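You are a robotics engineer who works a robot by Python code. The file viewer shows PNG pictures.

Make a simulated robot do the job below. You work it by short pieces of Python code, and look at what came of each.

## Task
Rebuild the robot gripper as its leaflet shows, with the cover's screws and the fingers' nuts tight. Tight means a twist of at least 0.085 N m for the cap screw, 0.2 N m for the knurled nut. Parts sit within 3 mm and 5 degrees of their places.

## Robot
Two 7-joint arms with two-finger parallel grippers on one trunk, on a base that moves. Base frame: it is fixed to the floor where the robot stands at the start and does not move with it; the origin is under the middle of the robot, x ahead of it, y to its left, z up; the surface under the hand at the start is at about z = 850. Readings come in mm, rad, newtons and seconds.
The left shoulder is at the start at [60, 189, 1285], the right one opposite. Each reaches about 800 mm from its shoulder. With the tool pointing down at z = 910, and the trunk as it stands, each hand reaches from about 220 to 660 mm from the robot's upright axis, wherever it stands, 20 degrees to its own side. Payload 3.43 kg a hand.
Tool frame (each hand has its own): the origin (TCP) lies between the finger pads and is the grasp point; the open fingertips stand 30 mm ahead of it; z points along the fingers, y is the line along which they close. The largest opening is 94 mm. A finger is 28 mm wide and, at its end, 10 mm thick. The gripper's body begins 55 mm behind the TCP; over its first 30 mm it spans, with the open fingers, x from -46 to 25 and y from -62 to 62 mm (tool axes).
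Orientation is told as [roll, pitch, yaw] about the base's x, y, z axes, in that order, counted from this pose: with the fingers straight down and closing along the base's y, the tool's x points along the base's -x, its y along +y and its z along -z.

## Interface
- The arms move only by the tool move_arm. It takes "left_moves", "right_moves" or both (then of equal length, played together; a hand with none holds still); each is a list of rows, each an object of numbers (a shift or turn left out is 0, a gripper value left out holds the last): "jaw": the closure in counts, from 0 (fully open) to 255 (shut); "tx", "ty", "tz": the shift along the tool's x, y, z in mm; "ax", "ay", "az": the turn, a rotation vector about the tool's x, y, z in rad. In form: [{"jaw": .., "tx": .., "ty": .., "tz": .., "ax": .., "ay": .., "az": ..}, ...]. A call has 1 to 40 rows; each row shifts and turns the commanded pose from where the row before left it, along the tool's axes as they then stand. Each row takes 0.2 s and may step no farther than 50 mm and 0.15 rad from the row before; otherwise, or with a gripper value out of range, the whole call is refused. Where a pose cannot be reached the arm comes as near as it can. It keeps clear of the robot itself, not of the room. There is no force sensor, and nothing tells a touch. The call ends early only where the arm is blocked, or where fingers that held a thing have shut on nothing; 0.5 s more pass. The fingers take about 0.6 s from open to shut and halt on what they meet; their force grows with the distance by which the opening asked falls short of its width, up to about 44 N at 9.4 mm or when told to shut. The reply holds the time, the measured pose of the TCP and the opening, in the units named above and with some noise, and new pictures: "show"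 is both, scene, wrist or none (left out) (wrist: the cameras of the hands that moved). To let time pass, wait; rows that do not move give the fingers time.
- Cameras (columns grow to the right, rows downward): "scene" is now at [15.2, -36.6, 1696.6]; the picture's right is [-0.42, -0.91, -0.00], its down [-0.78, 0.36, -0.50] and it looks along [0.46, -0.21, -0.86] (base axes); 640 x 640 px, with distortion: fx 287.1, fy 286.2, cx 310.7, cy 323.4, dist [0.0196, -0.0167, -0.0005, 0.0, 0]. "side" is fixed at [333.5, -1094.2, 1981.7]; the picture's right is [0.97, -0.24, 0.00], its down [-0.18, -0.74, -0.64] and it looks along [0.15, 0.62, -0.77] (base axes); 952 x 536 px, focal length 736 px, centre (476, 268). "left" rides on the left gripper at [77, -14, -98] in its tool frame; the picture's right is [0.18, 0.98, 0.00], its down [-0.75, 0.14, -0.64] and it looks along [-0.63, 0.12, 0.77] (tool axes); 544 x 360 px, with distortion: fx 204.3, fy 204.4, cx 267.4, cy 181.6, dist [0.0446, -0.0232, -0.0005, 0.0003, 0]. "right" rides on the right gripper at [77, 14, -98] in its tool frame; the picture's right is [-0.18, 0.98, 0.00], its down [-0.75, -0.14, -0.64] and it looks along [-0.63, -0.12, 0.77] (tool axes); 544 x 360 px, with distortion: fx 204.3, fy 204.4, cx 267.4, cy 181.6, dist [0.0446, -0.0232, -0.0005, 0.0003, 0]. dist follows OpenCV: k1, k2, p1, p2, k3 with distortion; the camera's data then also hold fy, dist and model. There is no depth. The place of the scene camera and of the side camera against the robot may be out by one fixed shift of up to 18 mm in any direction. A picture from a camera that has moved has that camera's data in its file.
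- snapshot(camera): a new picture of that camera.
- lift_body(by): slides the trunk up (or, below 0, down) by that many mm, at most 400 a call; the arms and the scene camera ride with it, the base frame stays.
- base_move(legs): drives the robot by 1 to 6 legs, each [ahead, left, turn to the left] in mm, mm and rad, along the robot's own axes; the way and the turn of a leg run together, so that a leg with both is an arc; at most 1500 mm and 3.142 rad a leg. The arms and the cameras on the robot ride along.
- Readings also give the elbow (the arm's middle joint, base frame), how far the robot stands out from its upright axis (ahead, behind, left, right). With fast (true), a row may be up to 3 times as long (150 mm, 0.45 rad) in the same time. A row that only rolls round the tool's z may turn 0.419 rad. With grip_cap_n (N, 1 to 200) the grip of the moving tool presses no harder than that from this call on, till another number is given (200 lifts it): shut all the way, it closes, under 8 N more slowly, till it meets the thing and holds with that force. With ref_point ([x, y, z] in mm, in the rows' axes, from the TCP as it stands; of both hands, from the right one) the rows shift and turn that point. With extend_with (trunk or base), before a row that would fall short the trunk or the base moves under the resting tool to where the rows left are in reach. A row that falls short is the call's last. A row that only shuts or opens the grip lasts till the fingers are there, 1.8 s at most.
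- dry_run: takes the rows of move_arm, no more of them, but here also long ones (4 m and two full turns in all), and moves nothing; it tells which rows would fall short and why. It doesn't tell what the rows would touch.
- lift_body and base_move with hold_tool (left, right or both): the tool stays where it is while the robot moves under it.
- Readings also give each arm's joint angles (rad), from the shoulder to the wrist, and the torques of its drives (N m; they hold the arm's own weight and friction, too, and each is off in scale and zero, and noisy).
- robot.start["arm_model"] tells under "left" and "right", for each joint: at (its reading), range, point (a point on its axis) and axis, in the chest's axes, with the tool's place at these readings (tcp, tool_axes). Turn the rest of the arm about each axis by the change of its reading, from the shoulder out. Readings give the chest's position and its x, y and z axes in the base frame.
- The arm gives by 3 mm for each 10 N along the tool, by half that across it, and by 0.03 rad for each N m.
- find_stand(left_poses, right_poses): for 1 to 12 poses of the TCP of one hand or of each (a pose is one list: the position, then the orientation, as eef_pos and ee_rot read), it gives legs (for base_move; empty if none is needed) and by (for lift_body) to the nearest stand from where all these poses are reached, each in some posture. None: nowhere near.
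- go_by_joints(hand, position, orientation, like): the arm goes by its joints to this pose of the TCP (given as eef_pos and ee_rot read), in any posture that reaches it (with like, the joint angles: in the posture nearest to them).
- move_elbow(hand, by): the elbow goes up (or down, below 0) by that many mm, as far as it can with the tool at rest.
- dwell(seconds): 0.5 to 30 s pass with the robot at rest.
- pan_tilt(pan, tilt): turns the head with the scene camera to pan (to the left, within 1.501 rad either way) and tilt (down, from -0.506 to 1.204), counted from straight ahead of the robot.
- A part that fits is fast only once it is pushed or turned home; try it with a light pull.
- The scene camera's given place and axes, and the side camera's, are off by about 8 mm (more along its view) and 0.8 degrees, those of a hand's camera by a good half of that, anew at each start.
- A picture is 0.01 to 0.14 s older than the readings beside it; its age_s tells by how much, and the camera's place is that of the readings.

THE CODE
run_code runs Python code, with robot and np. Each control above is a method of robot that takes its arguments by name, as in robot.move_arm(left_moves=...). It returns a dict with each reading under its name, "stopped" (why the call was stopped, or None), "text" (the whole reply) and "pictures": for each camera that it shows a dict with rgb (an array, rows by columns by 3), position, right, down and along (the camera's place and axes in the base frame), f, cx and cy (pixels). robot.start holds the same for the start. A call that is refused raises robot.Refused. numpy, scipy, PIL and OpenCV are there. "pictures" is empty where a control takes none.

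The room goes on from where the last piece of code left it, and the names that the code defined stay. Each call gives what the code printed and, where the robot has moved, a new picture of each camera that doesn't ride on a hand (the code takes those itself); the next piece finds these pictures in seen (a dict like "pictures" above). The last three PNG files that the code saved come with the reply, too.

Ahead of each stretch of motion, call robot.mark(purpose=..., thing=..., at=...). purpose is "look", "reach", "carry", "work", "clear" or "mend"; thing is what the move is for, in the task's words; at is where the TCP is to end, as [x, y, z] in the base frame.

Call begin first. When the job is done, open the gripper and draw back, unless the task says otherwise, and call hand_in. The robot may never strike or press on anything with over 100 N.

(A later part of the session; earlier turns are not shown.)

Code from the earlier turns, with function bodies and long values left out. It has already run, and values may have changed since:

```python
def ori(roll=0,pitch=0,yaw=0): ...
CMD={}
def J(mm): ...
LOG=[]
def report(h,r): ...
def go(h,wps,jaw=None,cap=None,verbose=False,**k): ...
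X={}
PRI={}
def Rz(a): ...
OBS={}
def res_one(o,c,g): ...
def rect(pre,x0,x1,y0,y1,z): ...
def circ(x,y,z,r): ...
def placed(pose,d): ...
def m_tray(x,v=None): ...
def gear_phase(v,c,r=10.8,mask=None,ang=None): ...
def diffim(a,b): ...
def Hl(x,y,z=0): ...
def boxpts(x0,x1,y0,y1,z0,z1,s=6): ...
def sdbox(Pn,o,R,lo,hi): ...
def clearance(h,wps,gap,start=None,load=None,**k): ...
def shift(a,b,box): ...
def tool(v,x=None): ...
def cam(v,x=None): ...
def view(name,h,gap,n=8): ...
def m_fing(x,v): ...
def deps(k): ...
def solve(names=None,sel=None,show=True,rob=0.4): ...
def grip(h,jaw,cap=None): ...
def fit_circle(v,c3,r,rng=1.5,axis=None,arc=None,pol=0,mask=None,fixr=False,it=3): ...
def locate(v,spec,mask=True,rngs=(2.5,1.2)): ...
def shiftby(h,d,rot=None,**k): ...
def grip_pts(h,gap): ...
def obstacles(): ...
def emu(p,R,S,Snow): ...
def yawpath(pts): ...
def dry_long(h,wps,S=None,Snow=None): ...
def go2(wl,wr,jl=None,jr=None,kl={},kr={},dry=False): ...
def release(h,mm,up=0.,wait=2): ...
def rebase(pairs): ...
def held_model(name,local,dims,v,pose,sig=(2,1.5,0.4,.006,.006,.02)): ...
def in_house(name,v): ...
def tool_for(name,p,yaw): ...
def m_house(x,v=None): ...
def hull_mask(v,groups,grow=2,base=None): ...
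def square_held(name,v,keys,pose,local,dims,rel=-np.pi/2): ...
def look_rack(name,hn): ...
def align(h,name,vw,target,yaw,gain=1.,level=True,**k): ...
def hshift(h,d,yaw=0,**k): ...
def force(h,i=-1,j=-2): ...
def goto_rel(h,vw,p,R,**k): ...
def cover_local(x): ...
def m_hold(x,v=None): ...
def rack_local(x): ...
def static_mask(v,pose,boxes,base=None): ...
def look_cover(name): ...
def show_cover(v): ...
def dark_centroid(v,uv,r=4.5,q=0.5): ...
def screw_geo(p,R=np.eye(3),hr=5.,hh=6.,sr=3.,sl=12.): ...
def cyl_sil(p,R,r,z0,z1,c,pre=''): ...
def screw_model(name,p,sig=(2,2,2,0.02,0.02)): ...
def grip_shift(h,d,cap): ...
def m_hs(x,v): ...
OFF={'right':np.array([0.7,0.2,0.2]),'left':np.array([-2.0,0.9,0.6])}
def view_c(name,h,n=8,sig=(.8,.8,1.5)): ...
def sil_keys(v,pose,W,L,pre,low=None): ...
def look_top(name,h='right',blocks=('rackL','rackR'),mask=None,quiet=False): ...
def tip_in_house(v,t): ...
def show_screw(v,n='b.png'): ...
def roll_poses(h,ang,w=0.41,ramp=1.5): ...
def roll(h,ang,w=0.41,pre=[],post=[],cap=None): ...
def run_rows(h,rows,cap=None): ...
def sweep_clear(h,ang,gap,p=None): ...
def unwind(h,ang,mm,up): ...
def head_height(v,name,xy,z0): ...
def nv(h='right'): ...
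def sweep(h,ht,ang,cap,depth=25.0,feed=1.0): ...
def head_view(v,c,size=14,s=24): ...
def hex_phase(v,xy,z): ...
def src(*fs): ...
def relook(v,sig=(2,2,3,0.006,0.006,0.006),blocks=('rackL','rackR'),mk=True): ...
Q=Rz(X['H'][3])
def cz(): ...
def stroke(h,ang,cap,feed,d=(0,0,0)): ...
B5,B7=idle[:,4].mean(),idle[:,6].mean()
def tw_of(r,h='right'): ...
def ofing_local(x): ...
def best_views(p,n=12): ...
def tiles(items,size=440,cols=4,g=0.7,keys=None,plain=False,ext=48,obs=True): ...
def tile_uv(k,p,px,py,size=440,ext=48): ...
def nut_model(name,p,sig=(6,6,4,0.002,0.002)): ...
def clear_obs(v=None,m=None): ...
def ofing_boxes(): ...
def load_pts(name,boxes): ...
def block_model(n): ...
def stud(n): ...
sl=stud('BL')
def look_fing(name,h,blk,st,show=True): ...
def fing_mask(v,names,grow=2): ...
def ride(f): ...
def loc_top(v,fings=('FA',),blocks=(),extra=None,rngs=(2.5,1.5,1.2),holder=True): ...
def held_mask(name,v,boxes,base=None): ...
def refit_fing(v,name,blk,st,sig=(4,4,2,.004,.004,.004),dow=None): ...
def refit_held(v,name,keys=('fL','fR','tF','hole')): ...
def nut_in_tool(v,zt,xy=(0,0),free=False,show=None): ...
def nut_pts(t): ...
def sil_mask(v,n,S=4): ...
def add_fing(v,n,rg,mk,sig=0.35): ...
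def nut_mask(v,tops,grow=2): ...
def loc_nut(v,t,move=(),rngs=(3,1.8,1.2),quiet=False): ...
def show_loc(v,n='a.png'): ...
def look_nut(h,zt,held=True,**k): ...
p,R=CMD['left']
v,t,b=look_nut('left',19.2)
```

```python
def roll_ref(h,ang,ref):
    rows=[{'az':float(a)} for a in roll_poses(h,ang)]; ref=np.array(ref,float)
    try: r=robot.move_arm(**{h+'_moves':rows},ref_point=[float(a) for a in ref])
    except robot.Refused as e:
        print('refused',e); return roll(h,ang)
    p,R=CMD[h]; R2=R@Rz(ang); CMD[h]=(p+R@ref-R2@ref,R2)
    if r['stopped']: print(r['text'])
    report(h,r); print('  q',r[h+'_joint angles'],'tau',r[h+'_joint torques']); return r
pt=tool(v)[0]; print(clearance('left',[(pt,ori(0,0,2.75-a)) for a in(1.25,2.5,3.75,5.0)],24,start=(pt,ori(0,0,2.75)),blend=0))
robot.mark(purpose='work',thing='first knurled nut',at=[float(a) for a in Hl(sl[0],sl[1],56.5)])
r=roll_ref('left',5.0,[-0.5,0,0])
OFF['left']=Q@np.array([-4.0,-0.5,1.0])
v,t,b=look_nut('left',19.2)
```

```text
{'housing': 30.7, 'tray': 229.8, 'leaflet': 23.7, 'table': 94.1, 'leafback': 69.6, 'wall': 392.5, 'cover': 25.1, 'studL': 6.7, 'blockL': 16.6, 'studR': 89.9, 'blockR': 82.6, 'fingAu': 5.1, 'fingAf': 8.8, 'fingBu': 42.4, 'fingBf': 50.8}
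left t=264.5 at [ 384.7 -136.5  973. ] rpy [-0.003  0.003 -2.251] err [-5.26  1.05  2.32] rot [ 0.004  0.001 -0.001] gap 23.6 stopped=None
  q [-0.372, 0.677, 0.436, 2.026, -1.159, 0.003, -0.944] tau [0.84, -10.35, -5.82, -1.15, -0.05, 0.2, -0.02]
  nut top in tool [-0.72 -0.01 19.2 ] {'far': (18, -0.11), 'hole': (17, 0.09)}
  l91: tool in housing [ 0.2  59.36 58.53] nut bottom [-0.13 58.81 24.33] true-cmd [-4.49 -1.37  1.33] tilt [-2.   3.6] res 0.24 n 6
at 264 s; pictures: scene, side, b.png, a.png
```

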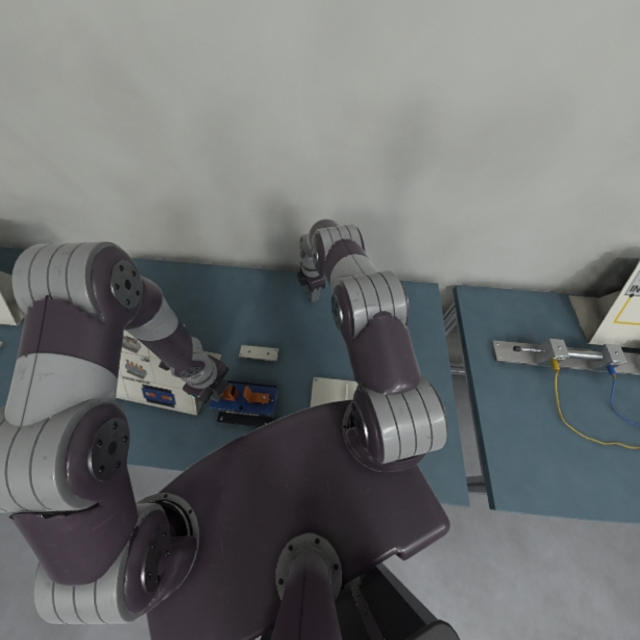

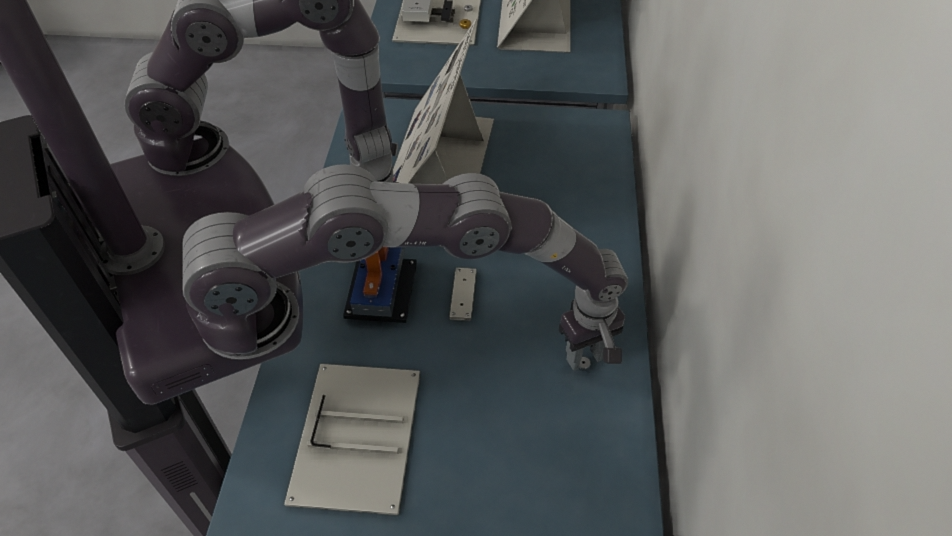

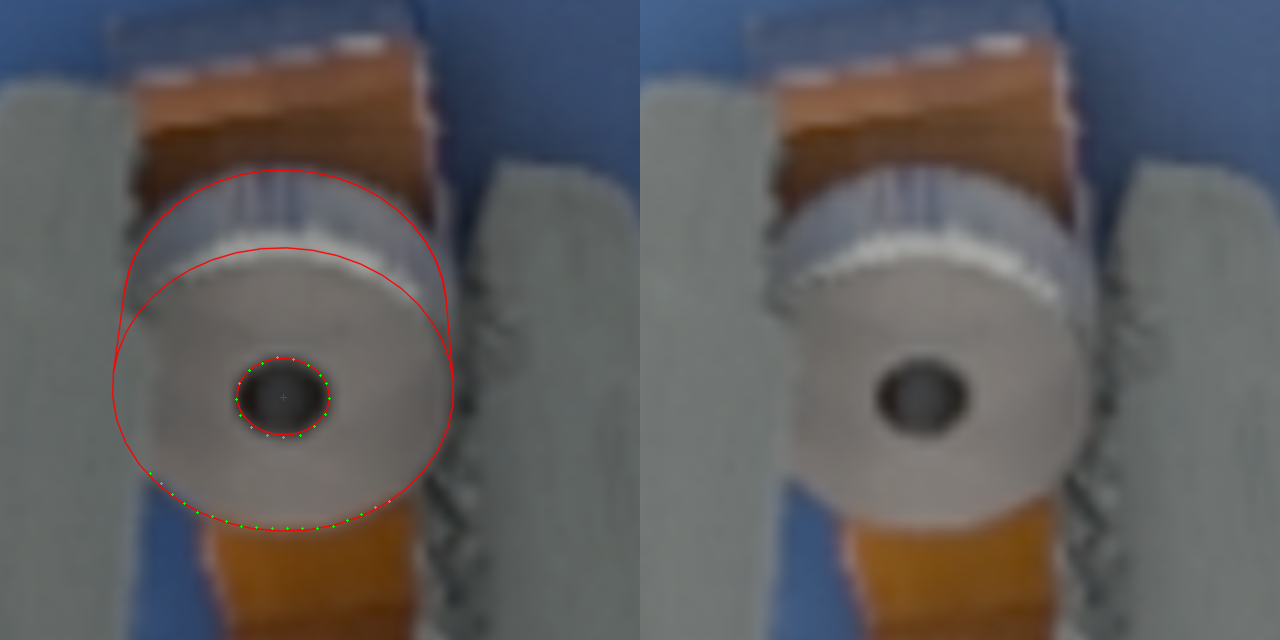

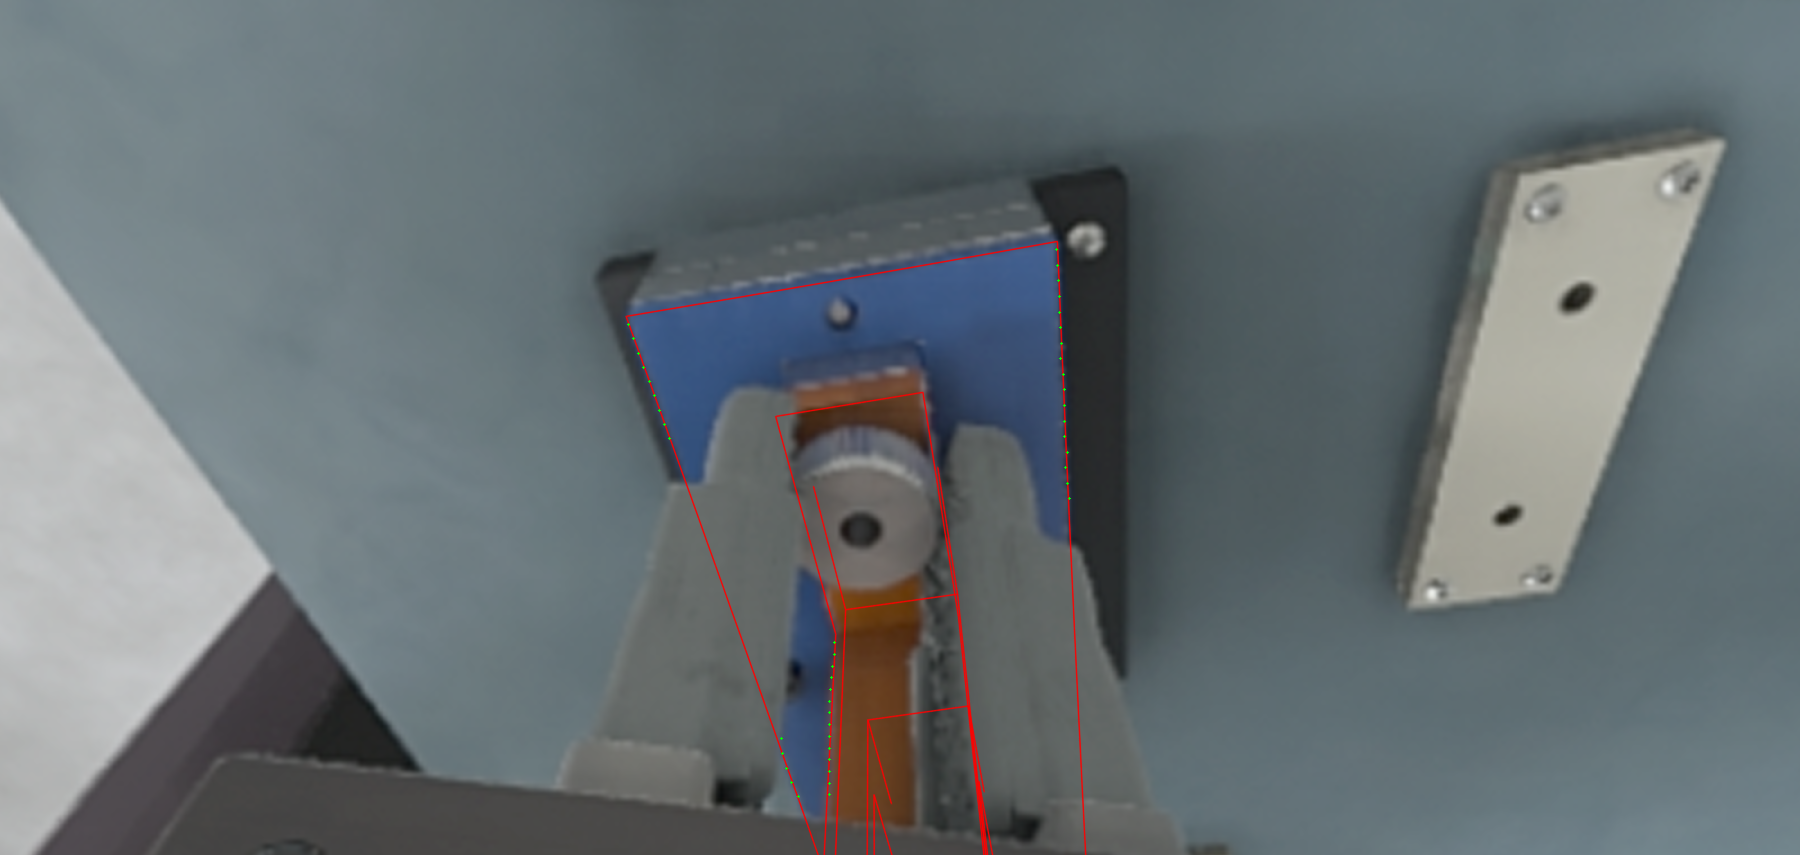

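```python
def unwind_n(h,ang,mm,d_house):
    d=CMD[h][1].T@(Q@np.array(d_house,float))
    return roll(h,-ang,pre=[{'jaw':J(mm),'tx':float(d[0]),'ty':float(d[1]),'tz':float(d[2])},{'tz':0.}])
def look_free(h,st,z0):
    """nut on its stud, hand open: height of the nut's top and its place in the tool"""
    v=view_c(nv(h),h,sig=(1.5,1.5,1.0)); tp,tR=tool(v); b,rr=loc_nut(v,tR.T@(Hl(st[0],st[1],z0)-tp)); show_loc(v); tp,tR=tool(v)
    t0=tR.T@(Hl(st[0],st[1],z0)-tp); t=nut_in_tool(v,t0[2],xy=t0[:2],show='b.png')
    c=cam(v)['position']; P_=tp+tR@t; u=Q.T@(P_-c); q=Q.T@(P_-X['H'][:3]); s=-((q[:2]-st[:2])@u[:2])/(u[:2]@u[:2]); q2=q+s*u
    t2=tR.T@(Hl(*q2)-tp); print('  nut top in housing',q2.round(2),'in tool',t2.round(2)); return v,q2,t2
r=unwind_n('left',5.0,29.5,[-1.0,-0.6,1.0])
v,q,t=look_free('left',np.array([-0.1,59.6]),40.7)
```

```text
left t=268.0 at [ 385.8 -136.6  972.1] rpy [ 0.005 -0.009  2.751] err [-3.07  1.17  0.5 ] rot [-0.001  0.01   0.002] gap 29.8 stopped=None
  q [-0.372, 0.691, 0.417, 2.039, 1.349, 0.003, 1.55] tau [-0.23, -12.38, -6.5, -0.61, 0.05, -0.09, 0.01] [6.283, -2.967]
  l92: tool in housing [-0.92 59.68 58.5 ] nut bottom [-1.57 59.45 25.66] true-cmd [-4.61 -0.45  0.3 ] tilt [-9.2 -4.5] res 0.28 n 15
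  nut top in tool [ 0.12  0.16 17.8 ] {'far': (29, -0.2), 'hole': (18, -0.09)}
  nut top in housing [-0.09 59.52 41.96] in tool [ 0.99  0.01 16.53]
at 268 s; pictures: scene, side, a.png, b.png
```

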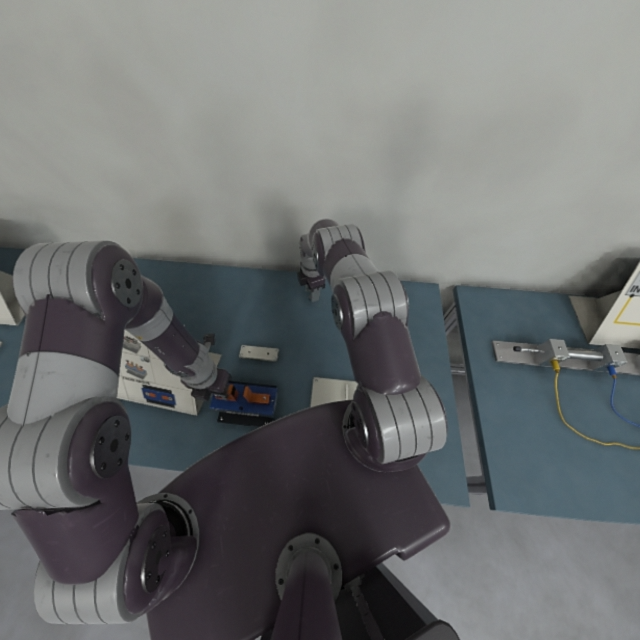

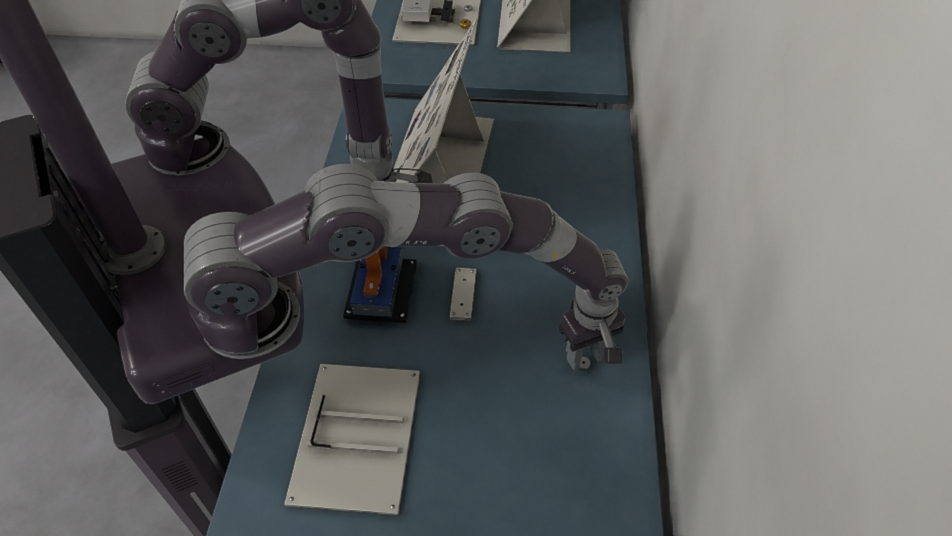

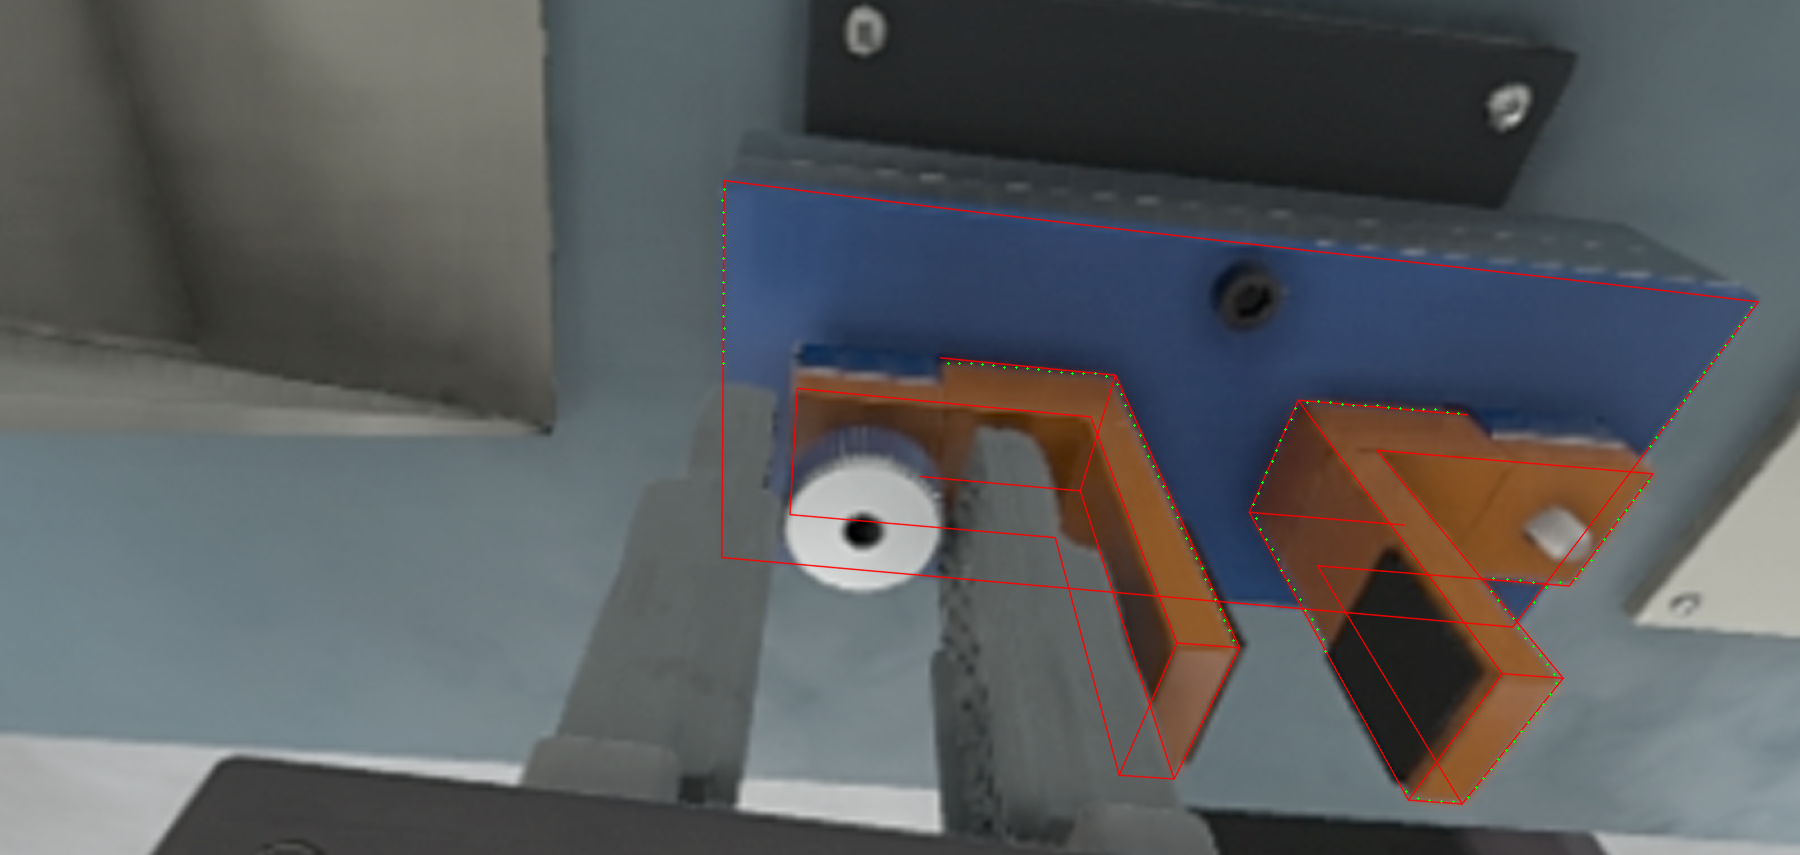

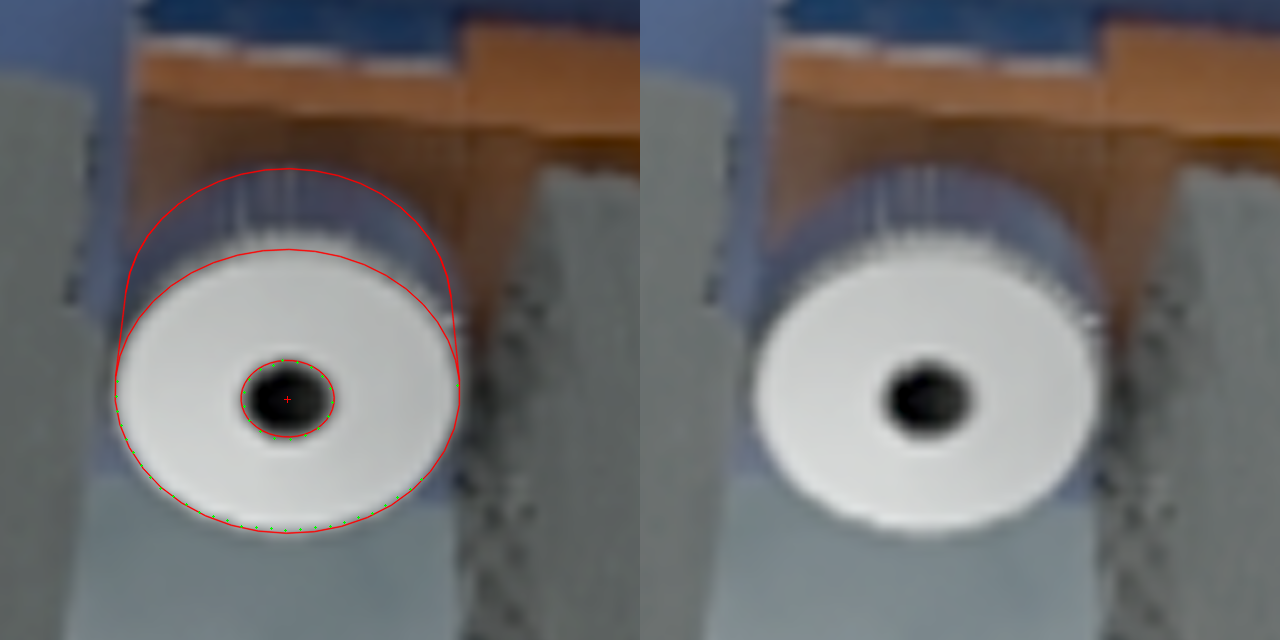

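```python
def look_free(h,F,z0,off=(0.0,0.0)):
    v=view_c(nv(h),h,sig=(1.5,1.5,1.0)); return meas_free(v,F,z0,off)
def meas_free(v,F,z0,off=(0,0)):
    clear_obs(m='FA'); clear_obs(m='FB')
    for n in('FA','FB'): PRI[n]=(np.r_[X[n][:2],X['H'][2]+22.1,X[n][3],0,0],np.array([1,1,0.15,0.02,0.004,0.004]))
    tp,tR=tool(v); b,rr=loc_nut(v,tR.T@(X[F][:3]+[0,0,z0-22.1]-tp),move=('FA','FB')); show_loc(v); tp,tR=tool(v)
    st=(Q.T@(X[F][:3]-X['H'][:3]))[:2]+off
    t0=tR.T@(Hl(st[0],st[1],z0)-tp); tf=nut_in_tool(v,t0[2],xy=t0[:2],free=True); t=nut_in_tool(v,t0[2],xy=t0[:2],show='b.png')
    c=cam(v)['position']; P_=tp+tR@t; u=Q.T@(P_-c); q=Q.T@(P_-X['H'][:3]); s=-((q[:2]-st[:2])@u[:2])/(u[:2]@u[:2]); q2=q+s*u
    t2=tR.T@(Hl(*q2)-tp); print('  nut top in housing',q2.round(2),'in tool',t2.round(2),'by size',tip_in_house(v,tf).round(2)); return v,q2,t2
meas_free('l90','FA',41.5); v,q,t=meas_free(v,'FA',41)
r=stroke('left',5.0,40,2.0,d=(0.5,0.1,-1.5))
r=unwind_n('left',5.0,29.5,[0,0,1.3])
v,q,t=look_free('left','FA',40.2)
```

```text
l90: tool in housing [ 0.52 59.24 60.97] nut bottom [-0.03 59.66 26.83] true-cmd [-4.5  -0.99  3.77] tilt [-4.3  2. ] res 0.19 n 15
    FA [ 0.37 58.17 22.12] -0.0099 [0.    0.001]
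    FB [ -0.49 -60.21  22.04] 0.0219 [-0.006  0.001]
  nut top in tool [-1.57  0.1  20.35] {'far': (19, -0.02), 'hole': (17, 0.03)}
  nut top in tool [-0.91  0.   19.47] {'far': (19, -0.11), 'hole': (17, -0.01)}
  nut top in housing [ 0.27 59.41 42.58] in tool [-0.18 -0.12 18.39] by size [-1.14 59.32 40.63]
  l92: tool in housing [-0.71 59.57 58.83] nut bottom [ 0.46 58.04 26.35] true-cmd [-4.4  -0.57  0.63] tilt [-8.7 -3.3] res 0.19 n 16
    FA [ 0.08 58.2  22.08] -0.0016 [0.001 0.003]
    FB [  0.23 -60.41  22.05] 0.027 [-0.007  0.   ]
  nut top in tool [-0.98  0.31 19.29] {'far': (30, -0.01), 'hole': (17, -0.01)}
  nut top in tool [ 0.1   0.16 17.83] {'far': (30, -0.19), 'hole': (18, -0.1)}
  nut top in housing [-0.04 59.42 42.05] in tool [ 0.82  0.03 16.78] by size [-1.88 59.28 39.56]
left t=271.8 at [ 385.9 -137.   973. ] rpy [-0.003  0.001 -2.254] err [-3.43  1.04  1.83] rot [ 0.003  0.001 -0.004] gap 23.4 stopped=None
  q [-0.377, 0.663, 0.461, 2.012, -1.121, 0.003, -0.981] tau [0.37, -10.28, -5.89, -1.01, -0.07, -0.41, -0.04] [3.665, -6.283]
left t=275.5 at [ 386.9 -136.3  973.5] rpy [ 0.006 -0.007  2.759] err [-2.41  1.7   1.09] rot [-0.003  0.009  0.009] gap 29.6 stopped=None
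  q [-0.375, 0.705, 0.387, 2.053, 1.395, 0.002, 1.515] tau [-0.01, -11.56, -6.52, -0.11, -0.09, -0.08, -0.08] [6.283, -2.967]
  l93: tool in housing [ 0.1  59.   59.59] nut bottom [-0.69 57.35 24.19] true-cmd [-4.08 -1.    0.59] tilt [-7.3 -4.2] res 0.20 n 17
    FA [ 0.18 58.16 22.09] -0.004 [0.    0.002]
    FB [ -0.1  -60.23  22.05] 0.0255 [-0.009 -0.   ]
  nut top in tool [-1.77 -0.14 21.14] {'far': (34, -0.08), 'hole': (17, -0.02)}
  nut top in tool [-0.51 -0.33 19.39] {'far': (33, -0.2), 'hole': (17, -0.11)}
  nut top in housing [ 0.06 59.34 41.06] in tool [ 0.07 -0.43 18.53] by size [-1.82 59.17 38.46]
at 275 s; pictures: scene, side, a.png, b.png
```

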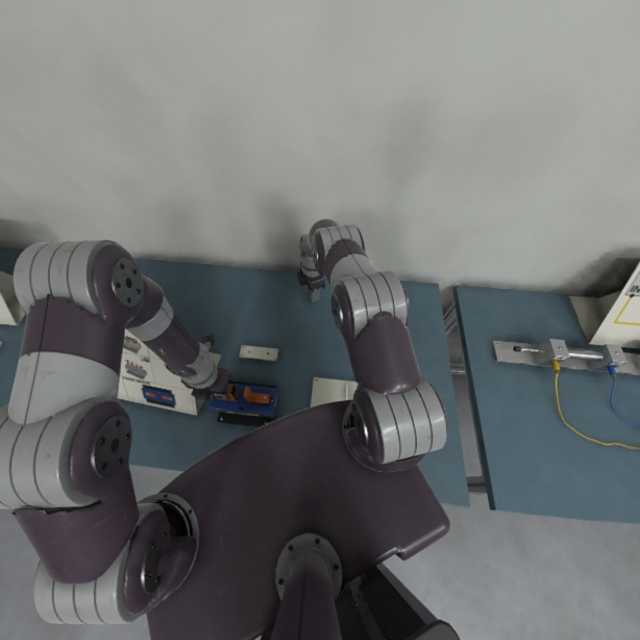

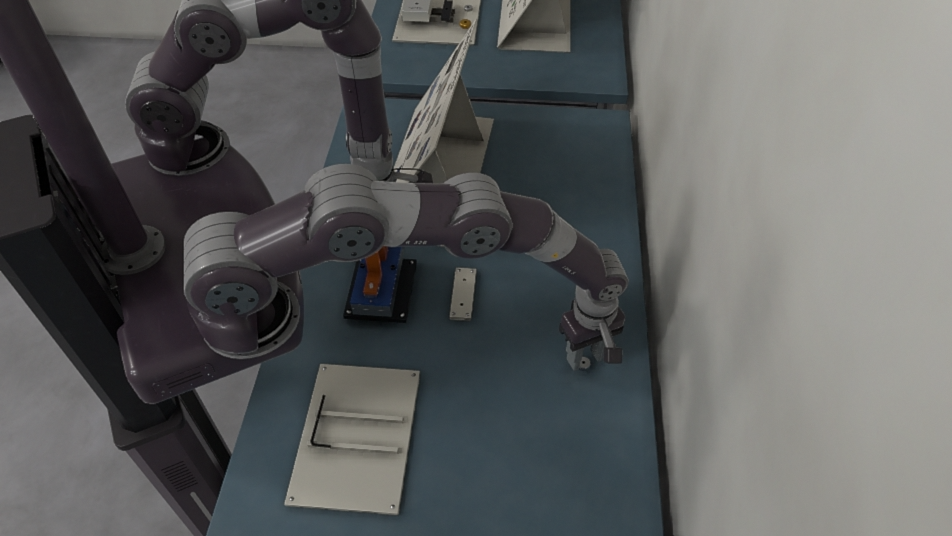

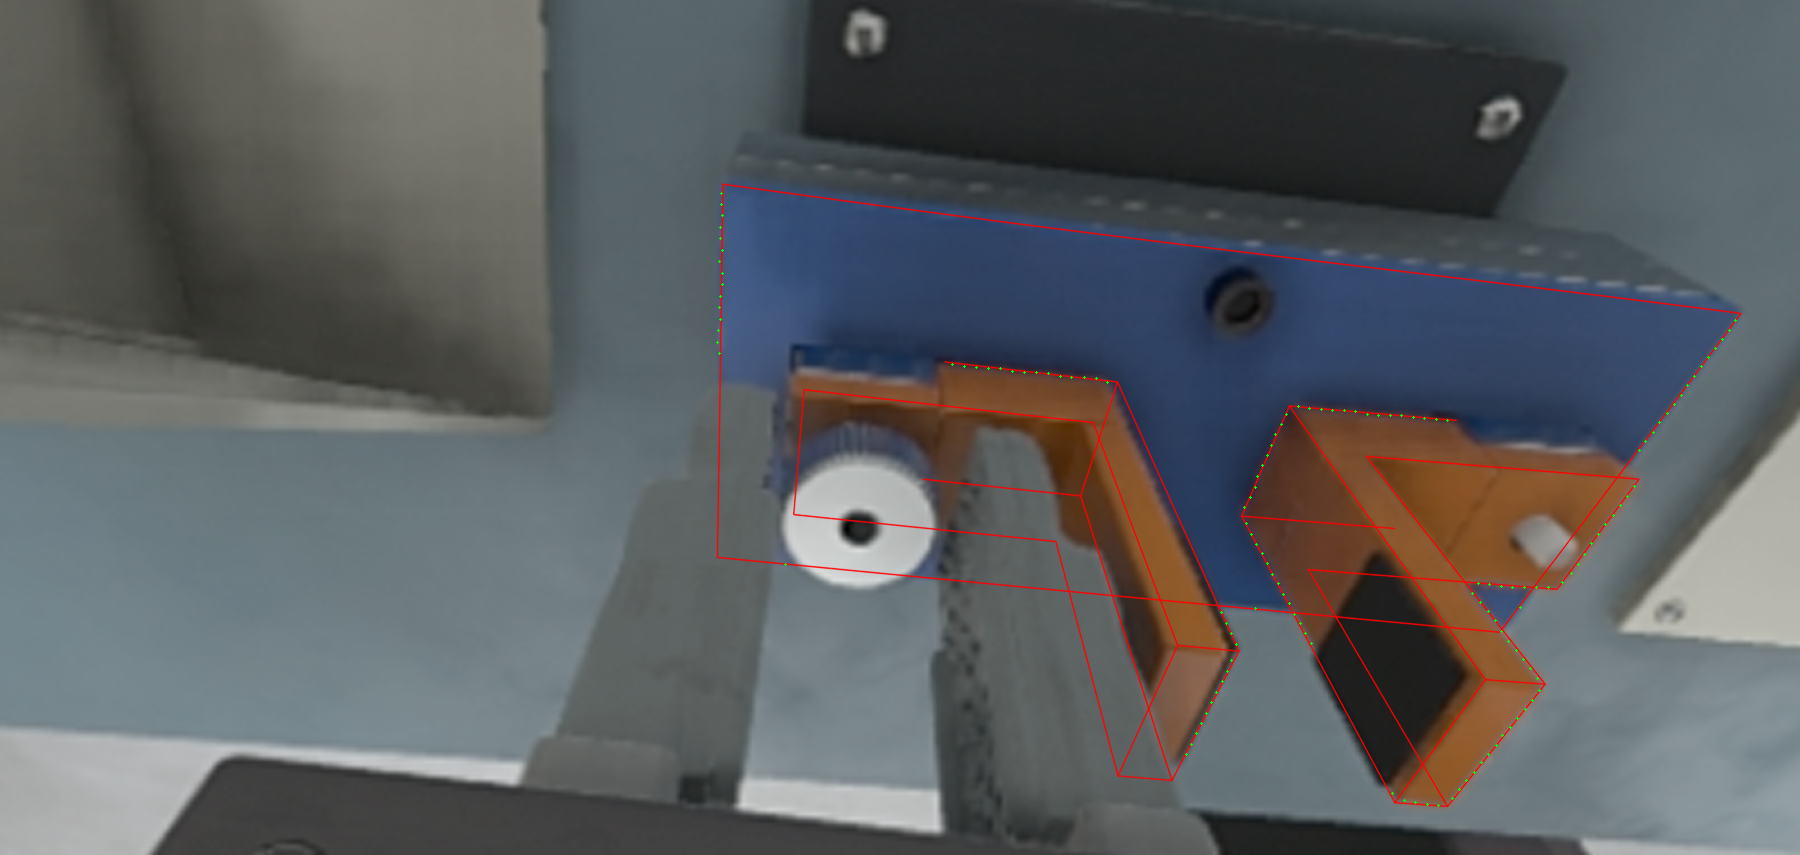

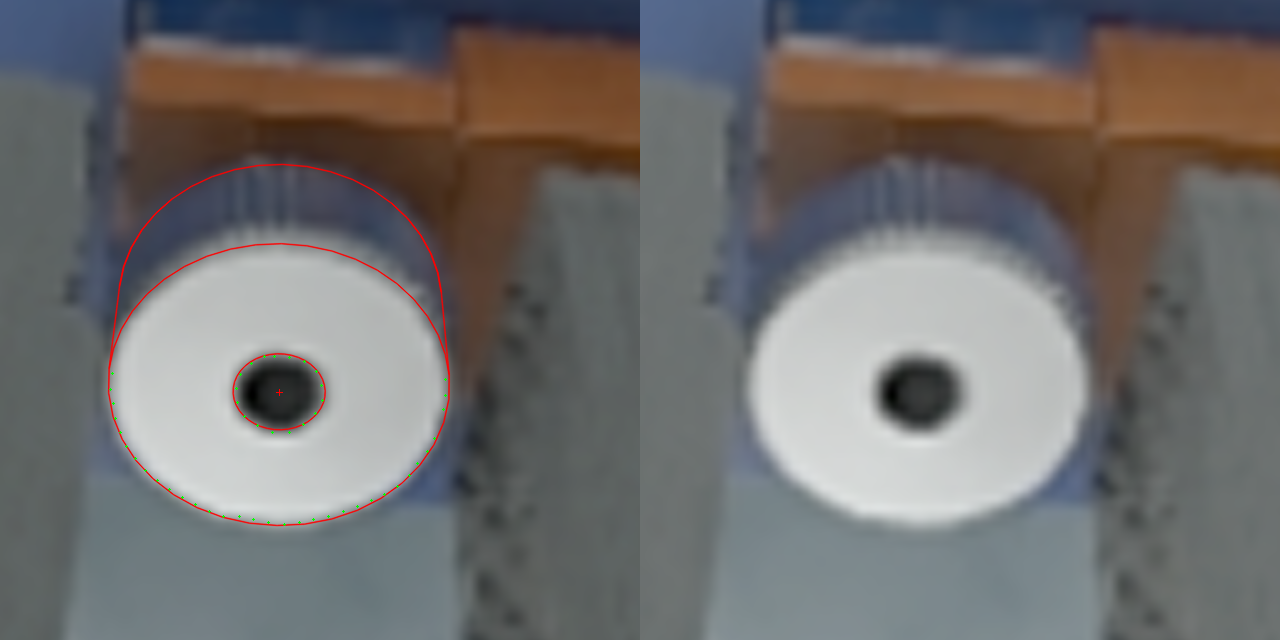

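```python
_af=add_fing
def add_fing(v,n,rg,mk,sig=0.35):
    _af(v,n,rg,mk,sig); OBS.pop((v,n,'tF'),None)
X['FA'][:3]=Hl(0.1,59.5,22.1)
idleL=np.array([l[5] for l in LOG if l[0]=='left' and l[6]>28]); print(len(idleL),idleL[:,4].mean(),idleL[:,4].std(),idleL[:,6].mean(),idleL[:,6].std())
def tw_of(r,h='right'):
    t=r[h+'_joint torques']
    return round((3*(t[6]-B7)+(t[4]-B5))/4,3) if h=='right' else round(-(3*(t[6]-idleL[:,6].mean())+(t[4]-idleL[:,4].mean()))/4,3)
z=41.06
for i in range(2):
    r=stroke('left',5.0,20,1.0,d=(0.5*t[0],0.5*t[1],0)); print('twist',tw_of(r,'left'))
    if r['stopped'] or tw_of(r,'left')>0.15: break
    r=unwind_n('left',5.0,29.5,[0,0,0.4]); z-=0.85
    v,q,t=look_free('left','FA',z)
    if r['stopped'] or np.abs(t[:2]).max()>1.5: break
```

```text
18 -0.025000000000000005 0.06326750965367435 -0.017777777777777778 0.03659926464889023
left t=279.4 at [ 385.3 -136.1  972.5] rpy [-0.008  0.001 -2.253] err [-4.15  1.75  1.09] rot [ 0.006  0.006 -0.003] gap 23.9 stopped=None
  q [-0.379, 0.681, 0.435, 2.025, -1.059, 0.007, -1.038] tau [0.08, -11.83, -6.69, -2.0, 0.07, -0.22, 0.03] [3.665, -6.283]
twist -0.06
left t=283.5 at [ 386.2 -135.7  972.3] rpy [-0.001 -0.007  2.758] err [-3.22  2.18  0.48] rot [0.004 0.006 0.008] gap 29.7 stopped=None
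  q [-0.375, 0.686, 0.429, 2.03, 1.449, -0.002, 1.459] tau [0.49, -12.08, -6.32, -0.63, -0.08, -0.02, -0.1] [6.283, -2.967]
  l94: tool in housing [ 0.18 59.55 59.09] nut bottom [-0.24 58.9  25.77] true-cmd [-4.06 -0.65  0.69] tilt [-6.6  2.7] res 0.19 n 16
    FA [ 0.39 59.7  22.09] -0.0146 [0.001 0.001]
    FB [ -0.3  -60.1   22.04] 0.0254 [-0.008  0.   ]
  nut top in tool [-1.41  0.37 21.16] {'far': (30, -0.1), 'hole': (17, 0.0)}
  nut top in tool [ 0.26  0.12 18.88] {'far': (30, -0.3), 'hole': (18, -0.1)}
  nut top in housing [ 0.41 59.48 40.36] in tool [ 0.36  0.1  18.73] by size [-1.4  59.34 37.94]
left t=287.5 at [ 385.7 -137.8  971.6] rpy [-0.01  -0.    -2.252] err [-3.81  0.23  0.75] rot [ 0.006  0.008 -0.002] gap 24.0 stopped=None
  q [-0.379, 0.693, 0.419, 2.033, -1.031, 0.005, -1.066] tau [0.04, -12.97, -7.12, -1.52, 0.08, -0.29, 0.01] [3.665, -6.283]
twist -0.047
left t=291.4 at [ 386.9 -137.6  971.9] rpy [ 0.004 -0.005  2.759] err [-2.65  0.43  0.64] rot [-0.002  0.006  0.009] gap 29.9 stopped=None
  q [-0.372, 0.688, 0.431, 2.026, 1.466, 0.002, 1.438] tau [0.23, -11.5, -6.43, -0.49, -0.1, 0.02, -0.06] [6.283, -2.967]
  l95: tool in housing [ 0.99 60.65 58.05] nut bottom [ 0.35 60.49 24.2 ] true-cmd [-3.42  0.5   0.25] tilt [-5.  -3.2] res 0.20 n 16
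    FA [ 0.29 59.24 22.13] -0.0138 [0.002 0.003]
    FB [ -0.31 -60.11  22.04] 0.0249 [-0.009  0.001]
  nut top in tool [-2.4   2.2  21.24] {'far': (25, -0.09), 'hole': (17, 0.0)}
  nut top in tool [-0.52  1.95 18.7 ] {'far': (25, -0.19), 'hole': (17, -0.19)}
  nut top in housing [ 0.36 58.68 39.51] in tool [-0.41  1.93 18.55] by size [-1.65 58.54 36.83]
at 291 s; pictures: scene, side, a.png, b.png
```

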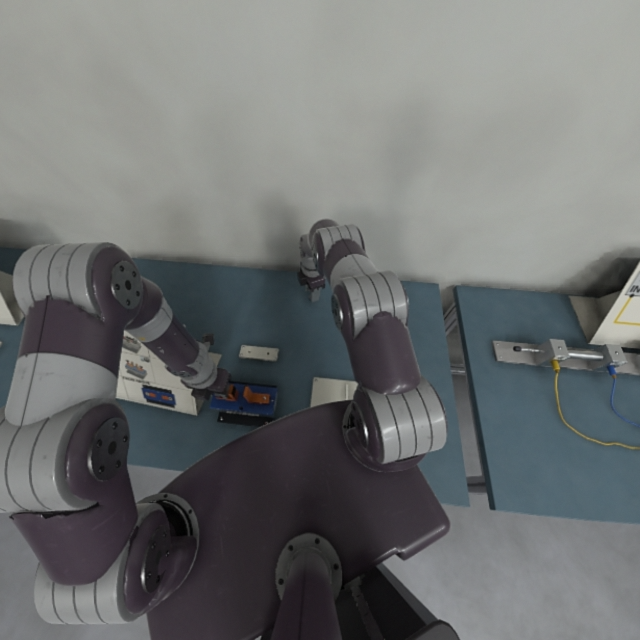

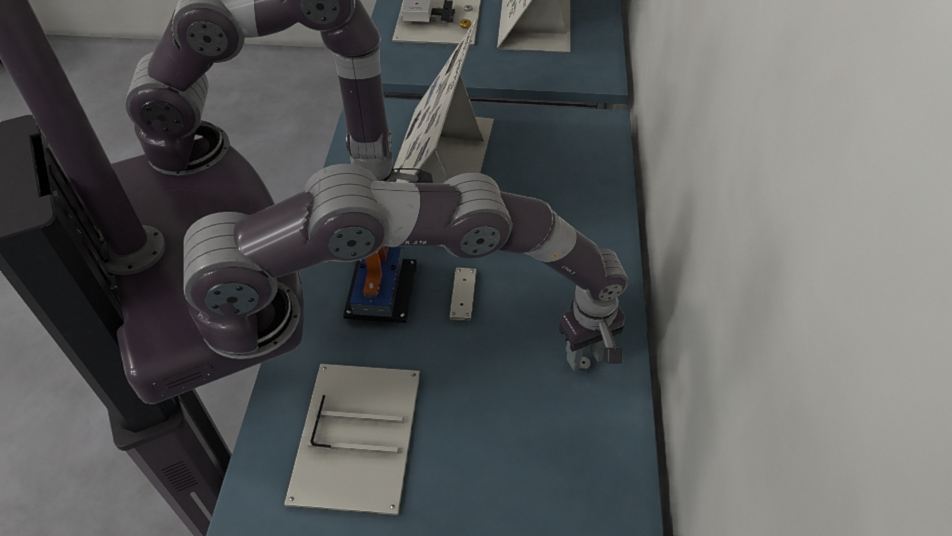

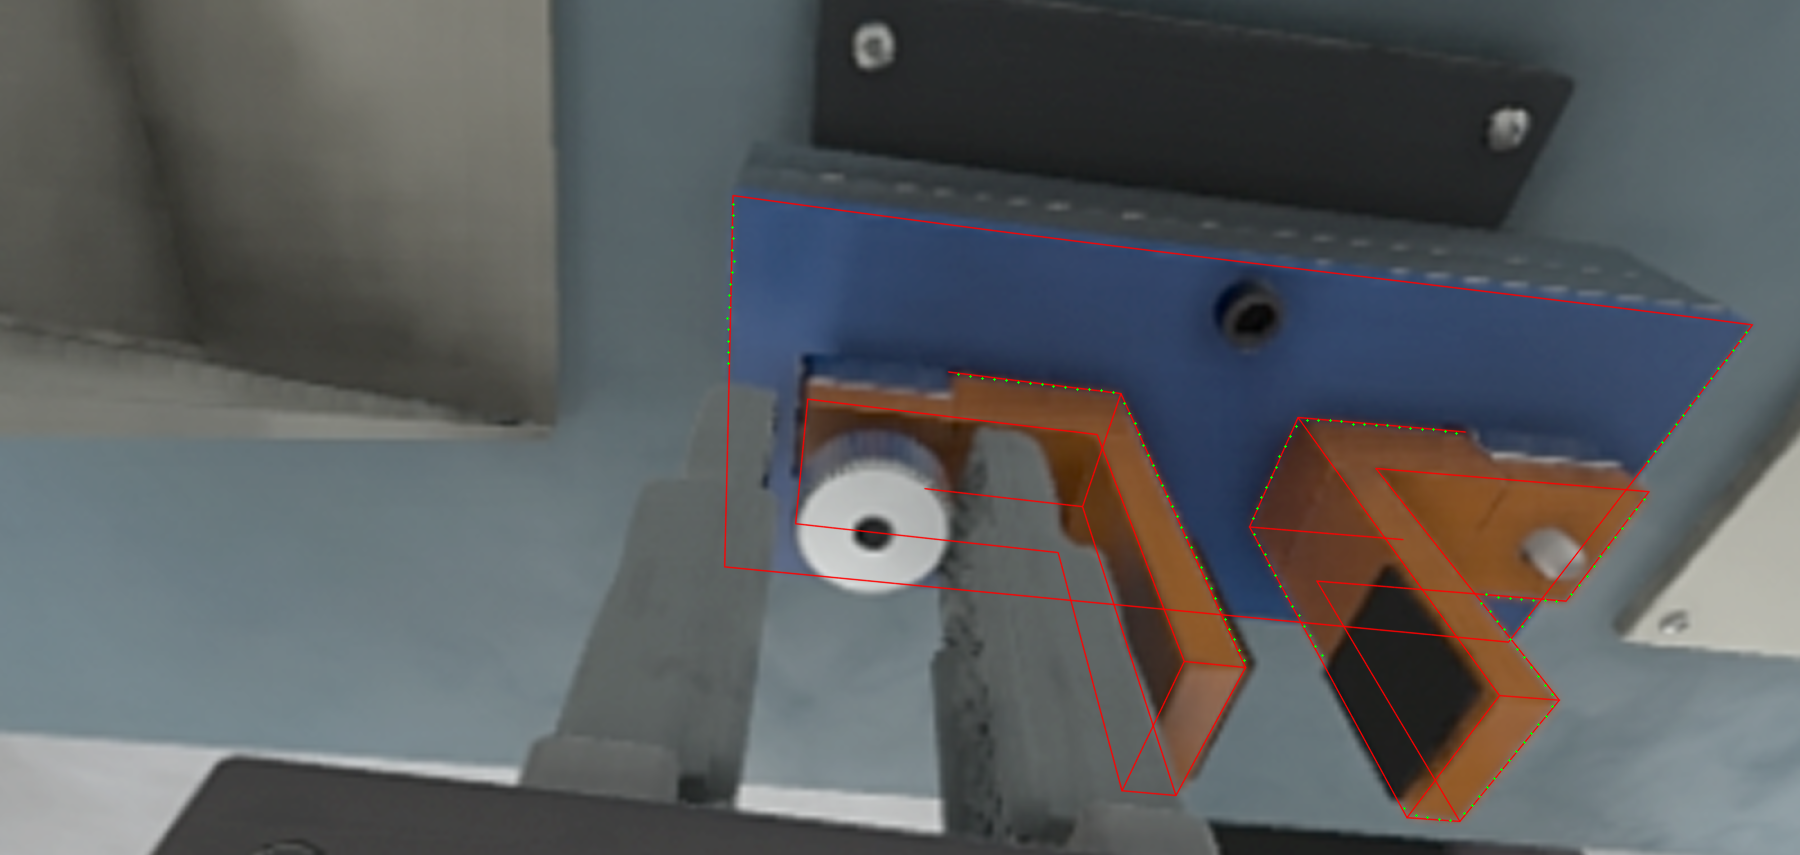

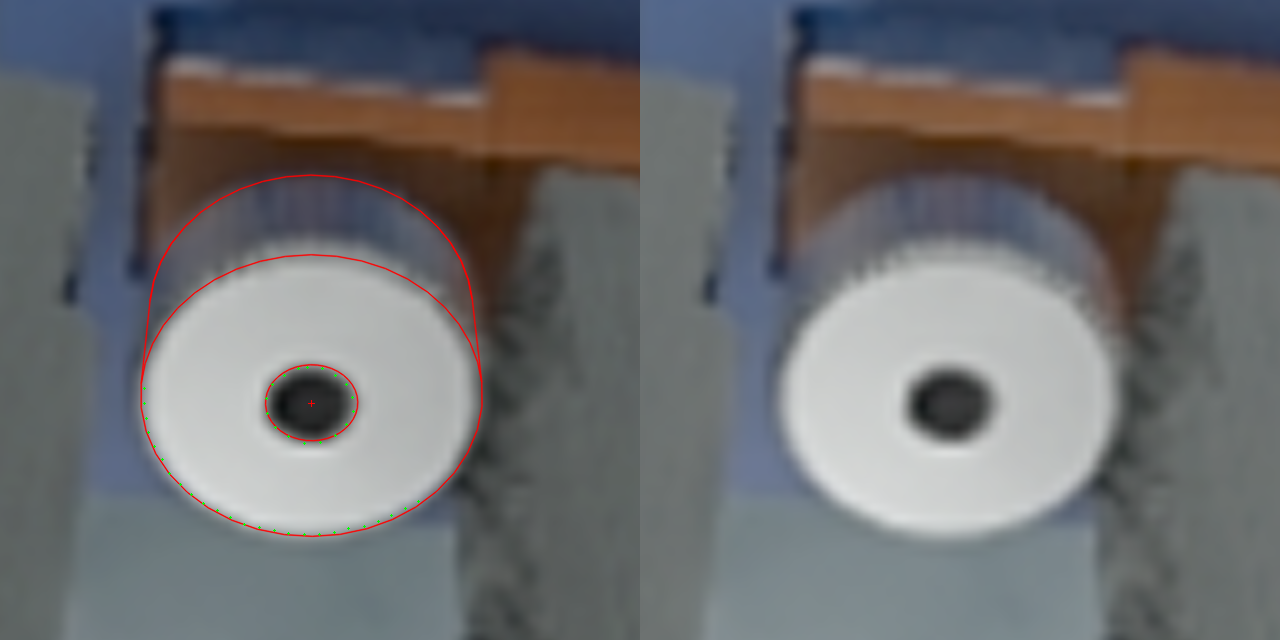

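```python
r=stroke('left',5.0,20,1.0,d=(-0.3,0.3,0)); print('twist',tw_of(r,'left'))
if not r['stopped'] and abs(tw_of(r,'left'))<0.12:
    r=unwind_n('left',5.0,29.5,[0,0,0.6]); z-=0.85
    v,q,t=look_free('left','FA',z)
```

```text
left t=295.3 at [ 385.  -137.5  970. ] rpy [-0.006 -0.003 -2.251] err [-4.19  0.62 -0.21] rot [ 0.002  0.006 -0.001] gap 24.2 stopped=None
  q [-0.377, 0.681, 0.443, 2.021, -1.012, 0.003, -1.086] tau [0.36, -11.94, -6.44, -0.49, -0.03, -0.1, -0.12] [3.665, -6.283]
twist 0.078
left t=299.2 at [ 385.  -136.8  971.3] rpy [ 0.    -0.003  2.758] err [-4.2   1.34  0.51] rot [0.001 0.003 0.008] gap 29.8 stopped=None
  q [-0.377, 0.661, 0.475, 2.005, 1.489, 0.0, 1.421] tau [-0.28, -11.99, -7.1, -0.69, -0.09, -0.11, -0.07] [6.283, -2.967]
  l96: tool in housing [-0.39 59.09 57.66] nut bottom [-0.32 58.8  23.31] true-cmd [-4.48 -0.78  0.26] tilt [-3.3  1.2] res 0.16 n 15
    FA [ 0.27 59.33 22.1 ] -0.0206 [-0.001 -0.   ]
    FB [ -0.37 -60.17  22.05] 0.0256 [-0.007 -0.001]
  nut top in tool [-1.26 -0.04 21.41] {'far': (34, -0.08), 'hole': (17, 0.01)}
  nut top in tool [ 0.36 -0.29 19.15] {'far': (34, -0.2), 'hole': (18, -0.05)}
  nut top in housing [ 0.27 59.41 39.01] in tool [ 0.7  -0.34 18.64] by size [-1.72 59.24 36.26]
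at 299 s; pictures: scene, side, a.png, b.png
```

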